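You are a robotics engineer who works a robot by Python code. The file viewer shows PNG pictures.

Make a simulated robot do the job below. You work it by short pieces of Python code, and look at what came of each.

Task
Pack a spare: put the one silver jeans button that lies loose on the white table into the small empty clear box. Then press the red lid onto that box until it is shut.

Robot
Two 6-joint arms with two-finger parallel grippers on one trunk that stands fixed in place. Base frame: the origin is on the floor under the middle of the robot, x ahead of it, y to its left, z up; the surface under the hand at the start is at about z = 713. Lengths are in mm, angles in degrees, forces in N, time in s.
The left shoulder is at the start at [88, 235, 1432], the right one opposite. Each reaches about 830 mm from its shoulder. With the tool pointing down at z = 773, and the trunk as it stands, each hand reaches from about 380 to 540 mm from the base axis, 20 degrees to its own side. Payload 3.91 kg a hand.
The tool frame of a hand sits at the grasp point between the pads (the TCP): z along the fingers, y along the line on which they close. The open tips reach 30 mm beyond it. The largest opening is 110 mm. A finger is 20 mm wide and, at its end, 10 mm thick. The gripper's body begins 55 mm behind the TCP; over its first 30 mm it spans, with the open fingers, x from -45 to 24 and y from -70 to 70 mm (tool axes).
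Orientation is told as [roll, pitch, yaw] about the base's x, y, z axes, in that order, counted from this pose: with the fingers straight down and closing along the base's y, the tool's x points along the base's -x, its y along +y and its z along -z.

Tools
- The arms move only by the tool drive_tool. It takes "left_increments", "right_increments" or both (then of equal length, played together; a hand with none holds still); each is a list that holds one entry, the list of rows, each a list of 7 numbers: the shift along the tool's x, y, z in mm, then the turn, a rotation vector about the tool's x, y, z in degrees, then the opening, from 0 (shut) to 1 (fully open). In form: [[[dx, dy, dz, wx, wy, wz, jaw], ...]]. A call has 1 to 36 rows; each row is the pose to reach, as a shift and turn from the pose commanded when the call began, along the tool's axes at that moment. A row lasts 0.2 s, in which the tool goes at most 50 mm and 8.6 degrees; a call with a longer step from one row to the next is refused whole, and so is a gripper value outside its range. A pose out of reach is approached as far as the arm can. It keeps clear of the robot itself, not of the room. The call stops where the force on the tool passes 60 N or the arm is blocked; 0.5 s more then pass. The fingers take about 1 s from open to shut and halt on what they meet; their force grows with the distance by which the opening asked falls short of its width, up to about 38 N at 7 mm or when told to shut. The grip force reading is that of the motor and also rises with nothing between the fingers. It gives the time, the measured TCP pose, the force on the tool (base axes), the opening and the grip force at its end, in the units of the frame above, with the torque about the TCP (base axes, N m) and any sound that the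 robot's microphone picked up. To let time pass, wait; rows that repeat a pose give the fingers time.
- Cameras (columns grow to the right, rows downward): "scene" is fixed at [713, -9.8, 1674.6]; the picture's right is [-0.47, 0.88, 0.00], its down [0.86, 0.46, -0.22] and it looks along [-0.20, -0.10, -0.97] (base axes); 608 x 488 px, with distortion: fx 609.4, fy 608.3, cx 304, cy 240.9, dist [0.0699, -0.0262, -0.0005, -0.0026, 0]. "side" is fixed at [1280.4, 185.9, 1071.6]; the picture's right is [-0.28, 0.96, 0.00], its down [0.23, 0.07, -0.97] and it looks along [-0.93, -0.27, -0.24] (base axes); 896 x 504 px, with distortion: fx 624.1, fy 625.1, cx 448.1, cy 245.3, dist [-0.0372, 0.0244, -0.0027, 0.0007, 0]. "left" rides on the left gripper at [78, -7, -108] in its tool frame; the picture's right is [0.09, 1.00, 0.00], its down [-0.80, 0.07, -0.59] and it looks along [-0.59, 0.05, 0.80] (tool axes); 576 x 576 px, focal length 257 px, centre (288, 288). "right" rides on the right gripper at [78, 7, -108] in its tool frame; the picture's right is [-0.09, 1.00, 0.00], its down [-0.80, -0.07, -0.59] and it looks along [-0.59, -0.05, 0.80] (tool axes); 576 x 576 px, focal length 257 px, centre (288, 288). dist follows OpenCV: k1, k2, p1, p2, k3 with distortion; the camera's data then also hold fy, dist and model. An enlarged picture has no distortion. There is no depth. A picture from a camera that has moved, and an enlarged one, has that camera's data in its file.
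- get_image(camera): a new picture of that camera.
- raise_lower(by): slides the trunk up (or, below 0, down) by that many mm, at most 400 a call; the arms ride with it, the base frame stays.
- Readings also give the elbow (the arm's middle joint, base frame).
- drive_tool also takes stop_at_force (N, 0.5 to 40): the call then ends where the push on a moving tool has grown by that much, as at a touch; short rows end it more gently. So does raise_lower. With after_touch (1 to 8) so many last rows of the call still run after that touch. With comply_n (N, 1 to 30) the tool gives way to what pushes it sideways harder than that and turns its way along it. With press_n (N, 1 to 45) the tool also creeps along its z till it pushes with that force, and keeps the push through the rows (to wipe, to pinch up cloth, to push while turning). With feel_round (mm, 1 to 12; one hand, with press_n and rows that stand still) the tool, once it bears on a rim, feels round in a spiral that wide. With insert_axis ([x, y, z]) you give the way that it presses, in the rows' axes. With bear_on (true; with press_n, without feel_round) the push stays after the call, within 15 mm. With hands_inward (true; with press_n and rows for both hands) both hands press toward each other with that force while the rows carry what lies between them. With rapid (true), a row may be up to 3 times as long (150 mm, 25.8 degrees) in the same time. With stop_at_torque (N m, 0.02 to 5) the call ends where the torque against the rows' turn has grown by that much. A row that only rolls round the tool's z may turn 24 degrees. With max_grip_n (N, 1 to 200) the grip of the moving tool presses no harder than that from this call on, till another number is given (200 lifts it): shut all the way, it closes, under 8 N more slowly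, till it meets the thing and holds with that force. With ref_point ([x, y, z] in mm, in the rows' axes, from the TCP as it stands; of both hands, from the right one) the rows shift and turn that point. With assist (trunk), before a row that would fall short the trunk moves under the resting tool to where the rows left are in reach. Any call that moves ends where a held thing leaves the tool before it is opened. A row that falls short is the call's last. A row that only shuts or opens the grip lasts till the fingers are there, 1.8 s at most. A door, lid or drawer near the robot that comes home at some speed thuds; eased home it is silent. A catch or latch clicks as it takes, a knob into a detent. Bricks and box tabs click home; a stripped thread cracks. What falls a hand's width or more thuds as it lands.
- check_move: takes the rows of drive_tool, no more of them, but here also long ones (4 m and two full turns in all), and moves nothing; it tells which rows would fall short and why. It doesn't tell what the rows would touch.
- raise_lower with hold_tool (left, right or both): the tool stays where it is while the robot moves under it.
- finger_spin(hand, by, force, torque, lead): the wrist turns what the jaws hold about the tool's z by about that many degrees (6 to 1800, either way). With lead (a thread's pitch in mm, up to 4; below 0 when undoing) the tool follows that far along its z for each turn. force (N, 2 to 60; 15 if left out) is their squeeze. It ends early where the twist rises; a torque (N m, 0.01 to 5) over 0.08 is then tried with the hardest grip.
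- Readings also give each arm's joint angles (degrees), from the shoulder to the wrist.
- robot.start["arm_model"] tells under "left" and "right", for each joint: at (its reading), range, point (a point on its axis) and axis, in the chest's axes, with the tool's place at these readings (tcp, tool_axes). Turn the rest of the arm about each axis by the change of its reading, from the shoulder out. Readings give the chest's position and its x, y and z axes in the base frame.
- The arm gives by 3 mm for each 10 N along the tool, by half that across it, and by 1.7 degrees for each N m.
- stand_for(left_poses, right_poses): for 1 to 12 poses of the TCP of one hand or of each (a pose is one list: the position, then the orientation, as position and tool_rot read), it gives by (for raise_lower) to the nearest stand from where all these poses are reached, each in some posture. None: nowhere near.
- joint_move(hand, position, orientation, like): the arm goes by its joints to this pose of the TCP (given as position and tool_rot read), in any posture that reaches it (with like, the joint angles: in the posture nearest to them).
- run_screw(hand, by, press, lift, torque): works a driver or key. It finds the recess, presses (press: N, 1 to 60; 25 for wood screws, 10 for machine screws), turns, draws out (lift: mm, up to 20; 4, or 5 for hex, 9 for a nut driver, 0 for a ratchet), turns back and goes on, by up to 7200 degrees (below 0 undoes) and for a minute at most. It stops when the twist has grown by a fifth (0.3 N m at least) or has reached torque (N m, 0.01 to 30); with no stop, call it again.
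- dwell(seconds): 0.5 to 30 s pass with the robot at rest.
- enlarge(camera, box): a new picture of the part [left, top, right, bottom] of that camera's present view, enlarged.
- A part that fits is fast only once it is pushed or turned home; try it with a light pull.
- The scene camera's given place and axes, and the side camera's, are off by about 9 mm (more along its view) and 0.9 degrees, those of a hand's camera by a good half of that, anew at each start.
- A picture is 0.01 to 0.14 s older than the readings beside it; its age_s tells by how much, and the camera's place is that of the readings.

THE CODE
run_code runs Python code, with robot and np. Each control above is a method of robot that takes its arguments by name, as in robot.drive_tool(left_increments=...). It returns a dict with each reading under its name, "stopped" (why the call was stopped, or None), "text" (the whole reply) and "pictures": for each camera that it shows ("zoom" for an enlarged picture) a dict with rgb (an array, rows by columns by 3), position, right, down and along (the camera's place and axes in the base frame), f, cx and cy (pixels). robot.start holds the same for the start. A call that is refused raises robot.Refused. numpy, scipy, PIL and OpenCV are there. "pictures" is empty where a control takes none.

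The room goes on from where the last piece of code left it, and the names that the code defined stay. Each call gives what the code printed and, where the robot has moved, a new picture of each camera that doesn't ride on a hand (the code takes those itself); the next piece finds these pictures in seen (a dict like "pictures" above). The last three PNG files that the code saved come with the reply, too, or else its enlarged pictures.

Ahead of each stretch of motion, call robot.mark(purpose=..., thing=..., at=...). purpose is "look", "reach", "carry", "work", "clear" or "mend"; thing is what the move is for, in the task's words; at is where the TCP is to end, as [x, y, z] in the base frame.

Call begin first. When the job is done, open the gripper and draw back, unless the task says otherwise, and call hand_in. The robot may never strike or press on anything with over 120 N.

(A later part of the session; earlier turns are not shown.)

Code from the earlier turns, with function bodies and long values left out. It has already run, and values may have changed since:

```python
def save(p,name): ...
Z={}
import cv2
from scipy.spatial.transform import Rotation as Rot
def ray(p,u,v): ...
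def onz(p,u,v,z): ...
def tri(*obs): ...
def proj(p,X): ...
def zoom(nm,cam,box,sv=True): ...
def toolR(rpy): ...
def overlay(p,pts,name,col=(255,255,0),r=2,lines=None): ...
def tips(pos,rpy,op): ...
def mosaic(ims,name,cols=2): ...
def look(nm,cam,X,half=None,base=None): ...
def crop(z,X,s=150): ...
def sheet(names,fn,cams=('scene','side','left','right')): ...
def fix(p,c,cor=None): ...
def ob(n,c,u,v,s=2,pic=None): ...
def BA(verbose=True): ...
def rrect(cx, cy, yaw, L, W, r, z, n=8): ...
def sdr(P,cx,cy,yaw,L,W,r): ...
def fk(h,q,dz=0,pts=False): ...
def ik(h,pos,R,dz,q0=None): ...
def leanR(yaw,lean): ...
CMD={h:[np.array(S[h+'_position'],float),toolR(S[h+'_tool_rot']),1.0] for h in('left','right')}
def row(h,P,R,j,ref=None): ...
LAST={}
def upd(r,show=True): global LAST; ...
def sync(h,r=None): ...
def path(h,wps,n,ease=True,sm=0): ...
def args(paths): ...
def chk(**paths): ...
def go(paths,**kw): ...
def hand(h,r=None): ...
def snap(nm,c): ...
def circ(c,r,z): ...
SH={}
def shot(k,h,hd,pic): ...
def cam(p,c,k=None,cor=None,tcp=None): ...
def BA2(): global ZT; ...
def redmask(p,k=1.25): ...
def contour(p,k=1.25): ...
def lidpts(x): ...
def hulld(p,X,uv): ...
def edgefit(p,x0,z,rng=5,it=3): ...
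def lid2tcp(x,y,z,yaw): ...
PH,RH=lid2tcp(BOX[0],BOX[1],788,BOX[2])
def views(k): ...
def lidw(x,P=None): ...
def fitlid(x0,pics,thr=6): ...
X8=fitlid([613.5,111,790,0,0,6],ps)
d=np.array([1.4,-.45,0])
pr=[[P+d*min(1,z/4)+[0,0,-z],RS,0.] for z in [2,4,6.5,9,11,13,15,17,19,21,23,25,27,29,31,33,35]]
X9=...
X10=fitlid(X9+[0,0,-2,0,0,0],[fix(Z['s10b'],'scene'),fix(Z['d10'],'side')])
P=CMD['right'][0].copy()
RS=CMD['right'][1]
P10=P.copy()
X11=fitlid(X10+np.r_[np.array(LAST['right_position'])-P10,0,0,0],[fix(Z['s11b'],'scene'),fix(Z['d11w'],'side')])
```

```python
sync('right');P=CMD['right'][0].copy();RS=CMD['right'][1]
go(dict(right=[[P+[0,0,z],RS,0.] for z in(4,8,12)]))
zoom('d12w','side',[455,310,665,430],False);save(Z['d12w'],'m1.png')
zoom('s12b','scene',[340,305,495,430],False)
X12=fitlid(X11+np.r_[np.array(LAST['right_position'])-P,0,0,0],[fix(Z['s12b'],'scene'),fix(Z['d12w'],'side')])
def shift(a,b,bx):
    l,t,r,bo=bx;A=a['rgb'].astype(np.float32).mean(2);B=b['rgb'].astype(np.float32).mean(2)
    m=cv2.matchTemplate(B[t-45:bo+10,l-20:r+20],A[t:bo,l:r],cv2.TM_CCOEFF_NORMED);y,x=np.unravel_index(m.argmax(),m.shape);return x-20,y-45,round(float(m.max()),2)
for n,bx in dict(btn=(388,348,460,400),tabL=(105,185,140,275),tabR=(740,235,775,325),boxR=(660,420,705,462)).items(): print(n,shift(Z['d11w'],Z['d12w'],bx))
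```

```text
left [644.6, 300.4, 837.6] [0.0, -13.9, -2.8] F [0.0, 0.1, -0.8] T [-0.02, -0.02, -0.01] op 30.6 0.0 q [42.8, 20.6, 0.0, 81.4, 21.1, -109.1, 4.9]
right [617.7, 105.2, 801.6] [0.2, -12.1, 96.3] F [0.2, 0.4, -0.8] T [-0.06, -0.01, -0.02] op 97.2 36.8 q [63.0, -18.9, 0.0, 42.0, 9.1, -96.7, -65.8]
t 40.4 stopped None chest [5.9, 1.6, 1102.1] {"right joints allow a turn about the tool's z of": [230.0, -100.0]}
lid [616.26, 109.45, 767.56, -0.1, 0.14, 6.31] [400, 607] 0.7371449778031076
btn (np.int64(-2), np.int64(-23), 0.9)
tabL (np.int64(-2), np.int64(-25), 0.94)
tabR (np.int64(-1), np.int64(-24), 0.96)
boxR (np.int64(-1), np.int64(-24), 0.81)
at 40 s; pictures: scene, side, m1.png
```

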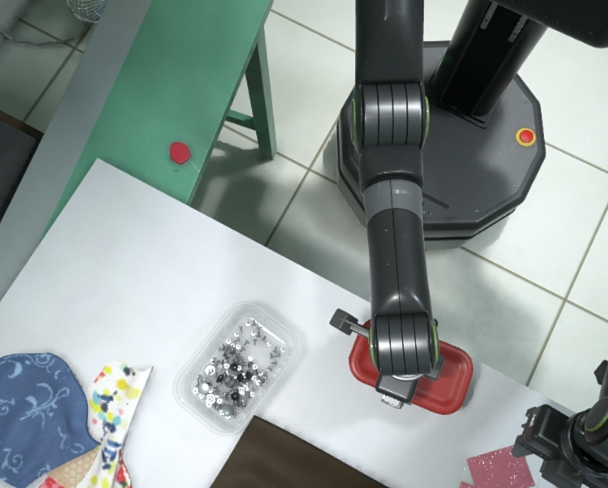

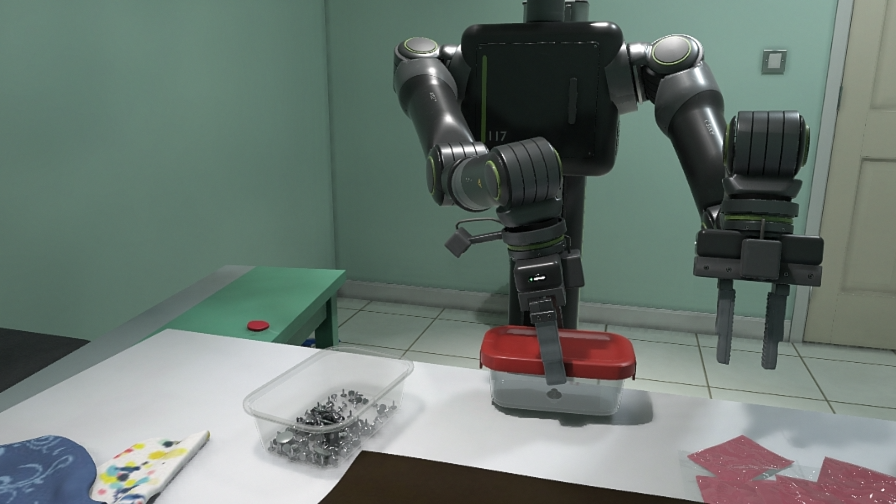

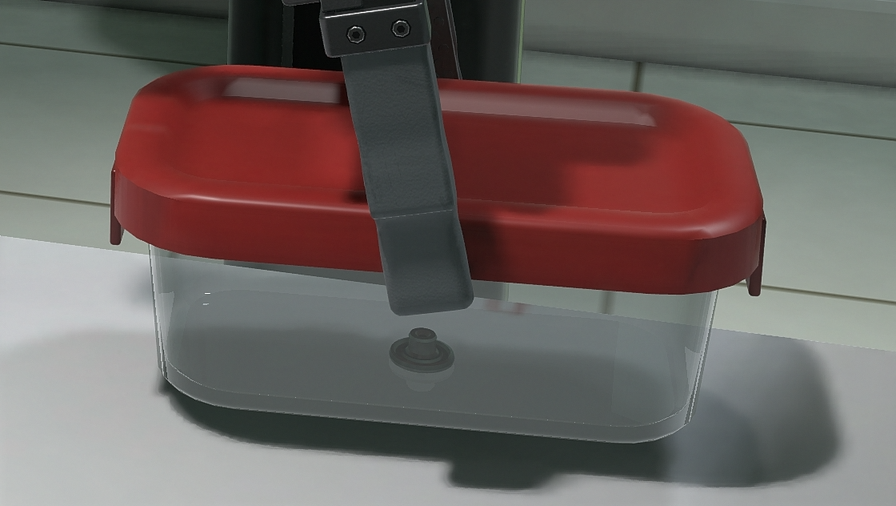

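```python
sync('right');P=CMD['right'][0].copy();RS=CMD['right'][1]
robot.mark(purpose='carry',thing='shut box back down on the table',at=(P+[0,0,-7.5]).tolist())
go(dict(right=[[P+[0,0,-z],RS,0.] for z in(3,5.5,7.5,9,10)]),stop_at_force=3)
zoom('d13w','side',[455,310,665,430],False)
sh=shift(Z['d11w'],Z['d13w'],(740,235,775,325));print(sh)
if sh[1]>=-2:
    sync('right');P=CMD['right'][0].copy();RS=CMD['right'][1];E=np.array([630,-25,880.])
    robot.mark(purpose='clear',thing='red lid',at=E.tolist())
    go(dict(right=[[P,RS,1.]]))
    pr=path('right',[(P+[1,-8,55],RS,1),(E,leanR(96,20),1)],11,sm=.1)
    if LAST['right_opening']>107 and chk(right=pr): go(dict(right=pr))
zoom('d14w','side',[455,310,665,430],False);save(Z['d14w'],'m1.png');zoom('s14b','scene',[340,305,495,430],False)
snap('right14','right');mosaic([overlay(Z['s14b'],None,None),overlay(Z['right14'],None,None)],'m2.png')
X14=fitlid(X11,[fix(Z['s14b'],'scene'),fix(Z['d14w'],'side')])
```

```text
left [644.6, 300.7, 837.4] [0.0, -13.9, -2.8] F [-0.2, -0.4, -0.4] T [0.0, 0.0, -0.02] op 30.6 0.0 q [42.8, 20.6, 0.0, 81.3, 21.1, -109.1, 4.9]
right [616.8, 103.6, 794.3] [0.2, -12.1, 96.4] F [0.5, 0.3, 0.8] T [0.05, -0.03, 0.02] op 97.2 37.4 q [62.3, -18.9, 0.0, 41.8, 8.9, -96.0, -66.2]
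t 42.1 stopped stopped in row 5 (right hand): the force on the tool changed by as much as was asked; the commanded pose now lies on the row's line, as far along as the tool got chest [5.6, 1.6, 1102.1] {"right joints allow a turn about the tool's z of": [230.0, -100.0], 'stopped in row 5 (right hand)': "the force on the tool changed by as much as was asked; the commanded pose now lies on the row's line, as far along as the tool got"}
(np.int64(-7), np.int64(-2), 0.99)
left [644.7, 300.6, 837.3] [0.1, -13.9, -2.8] F [0.0, -0.6, -0.1] T [0.04, 0.0, 0.01] op 30.6 0.0 q [42.8, 20.6, 0.0, 81.4, 21.1, -109.1, 4.9]
right [616.9, 103.8, 794.1] [0.2, -12.0, 96.3] F [-0.9, 0.0, 0.5] T [0.04, 0.01, 0.0] op 110.2 0.0 q [62.4, -18.9, 0.0, 41.6, 8.9, -95.9, -66.1]
t 42.9 stopped None chest [5.8, 1.5, 1102.2] {'left_mean force': [-0.02, 0.27, -0.3], 'right_mean force': [-0.23, 0.13, 0.06], "right joints allow a turn about the tool's z of": [230.0, -100.0]}
every row is in reach
left [644.6, 300.5, 837.3] [0.1, -13.9, -2.8] F [0.1, 0.9, 0.8] T [0.04, 0.01, -0.02] op 30.6 0.1 q [42.7, 20.7, 0.0, 81.4, 21.2, -109.0, 4.9]
right [629.9, -23.4, 880.4] [0.3, -19.7, 95.8] F [0.1, -0.5, -0.1] T [-0.02, 0.01, 0.01] op 110.2 0.1 q [57.6, -4.1, 0.0, 66.8, 26.3, -115.8, -67.3]
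t 45.5 stopped None chest [4.8, 0.6, 1102.0] {"right joints allow a turn about the tool's z of": [240.0, -100.0]}
right cam in tool [  77.9    7.8 -109.4] [-591.2  -54.9  804.6]
lid [614.84, 108.33, 760.43, -0.03, 0.12, 6.38] [606, 692] 0.6824962706230924
at 46 s; pictures: scene, side, m1.png, m2.png
```

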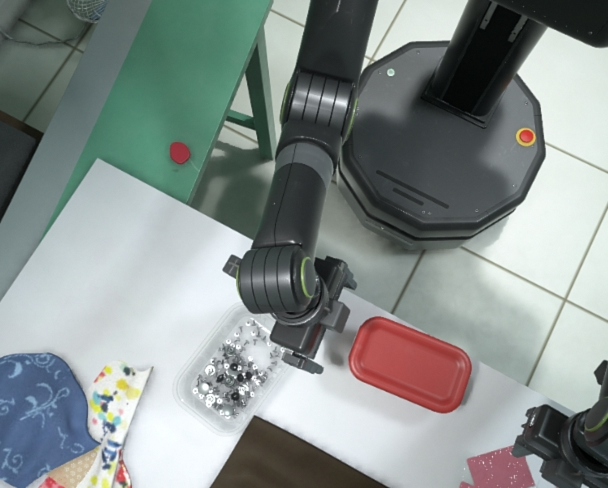

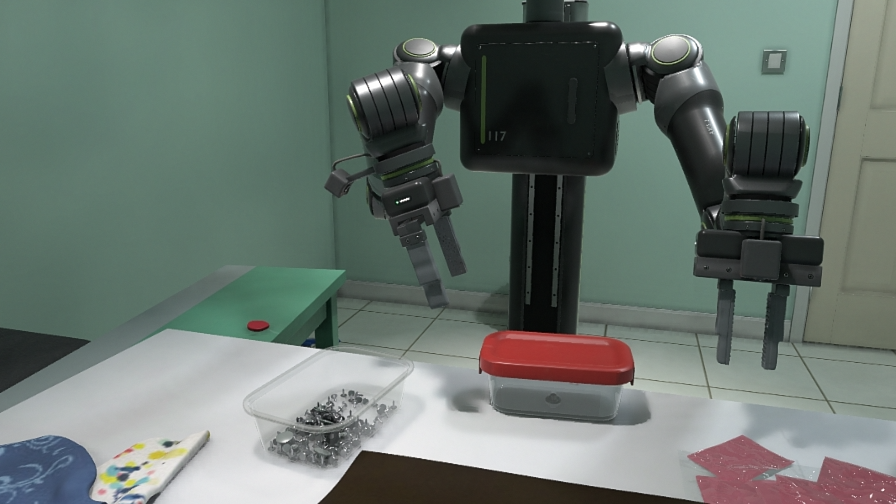

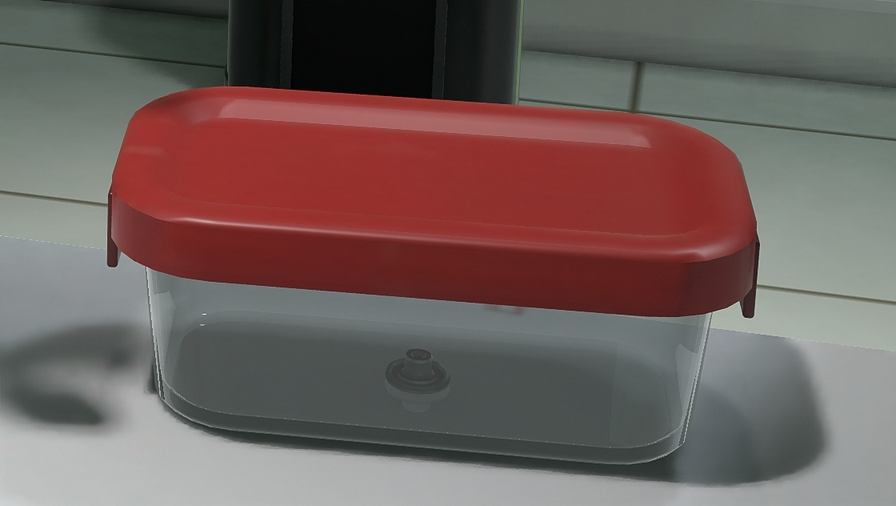

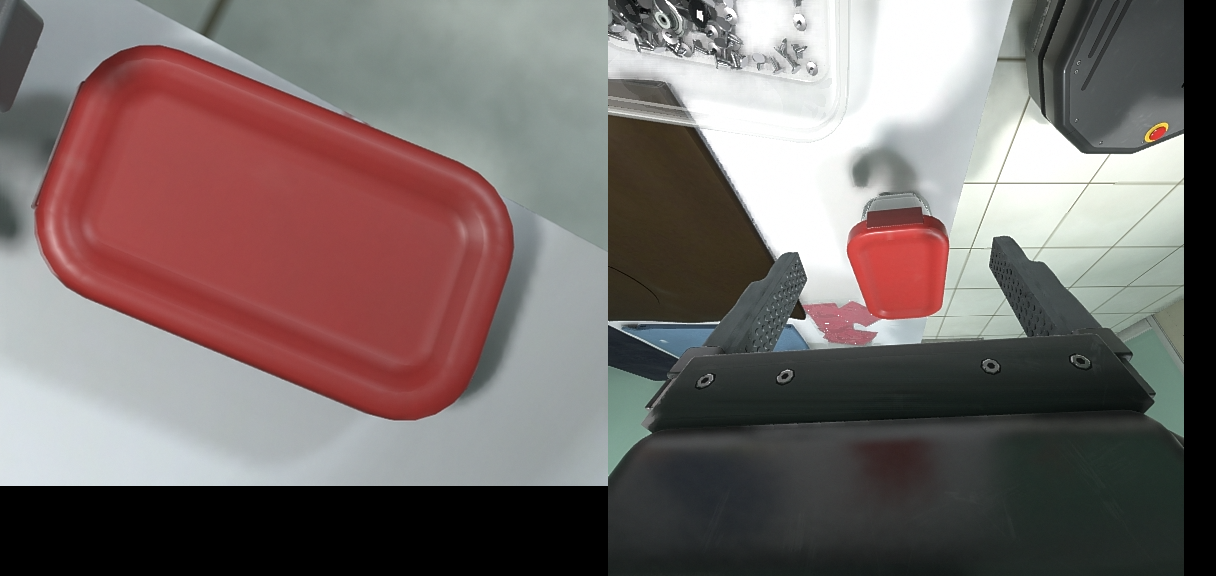

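Request:
hand_in()

```text
Handed in.
```

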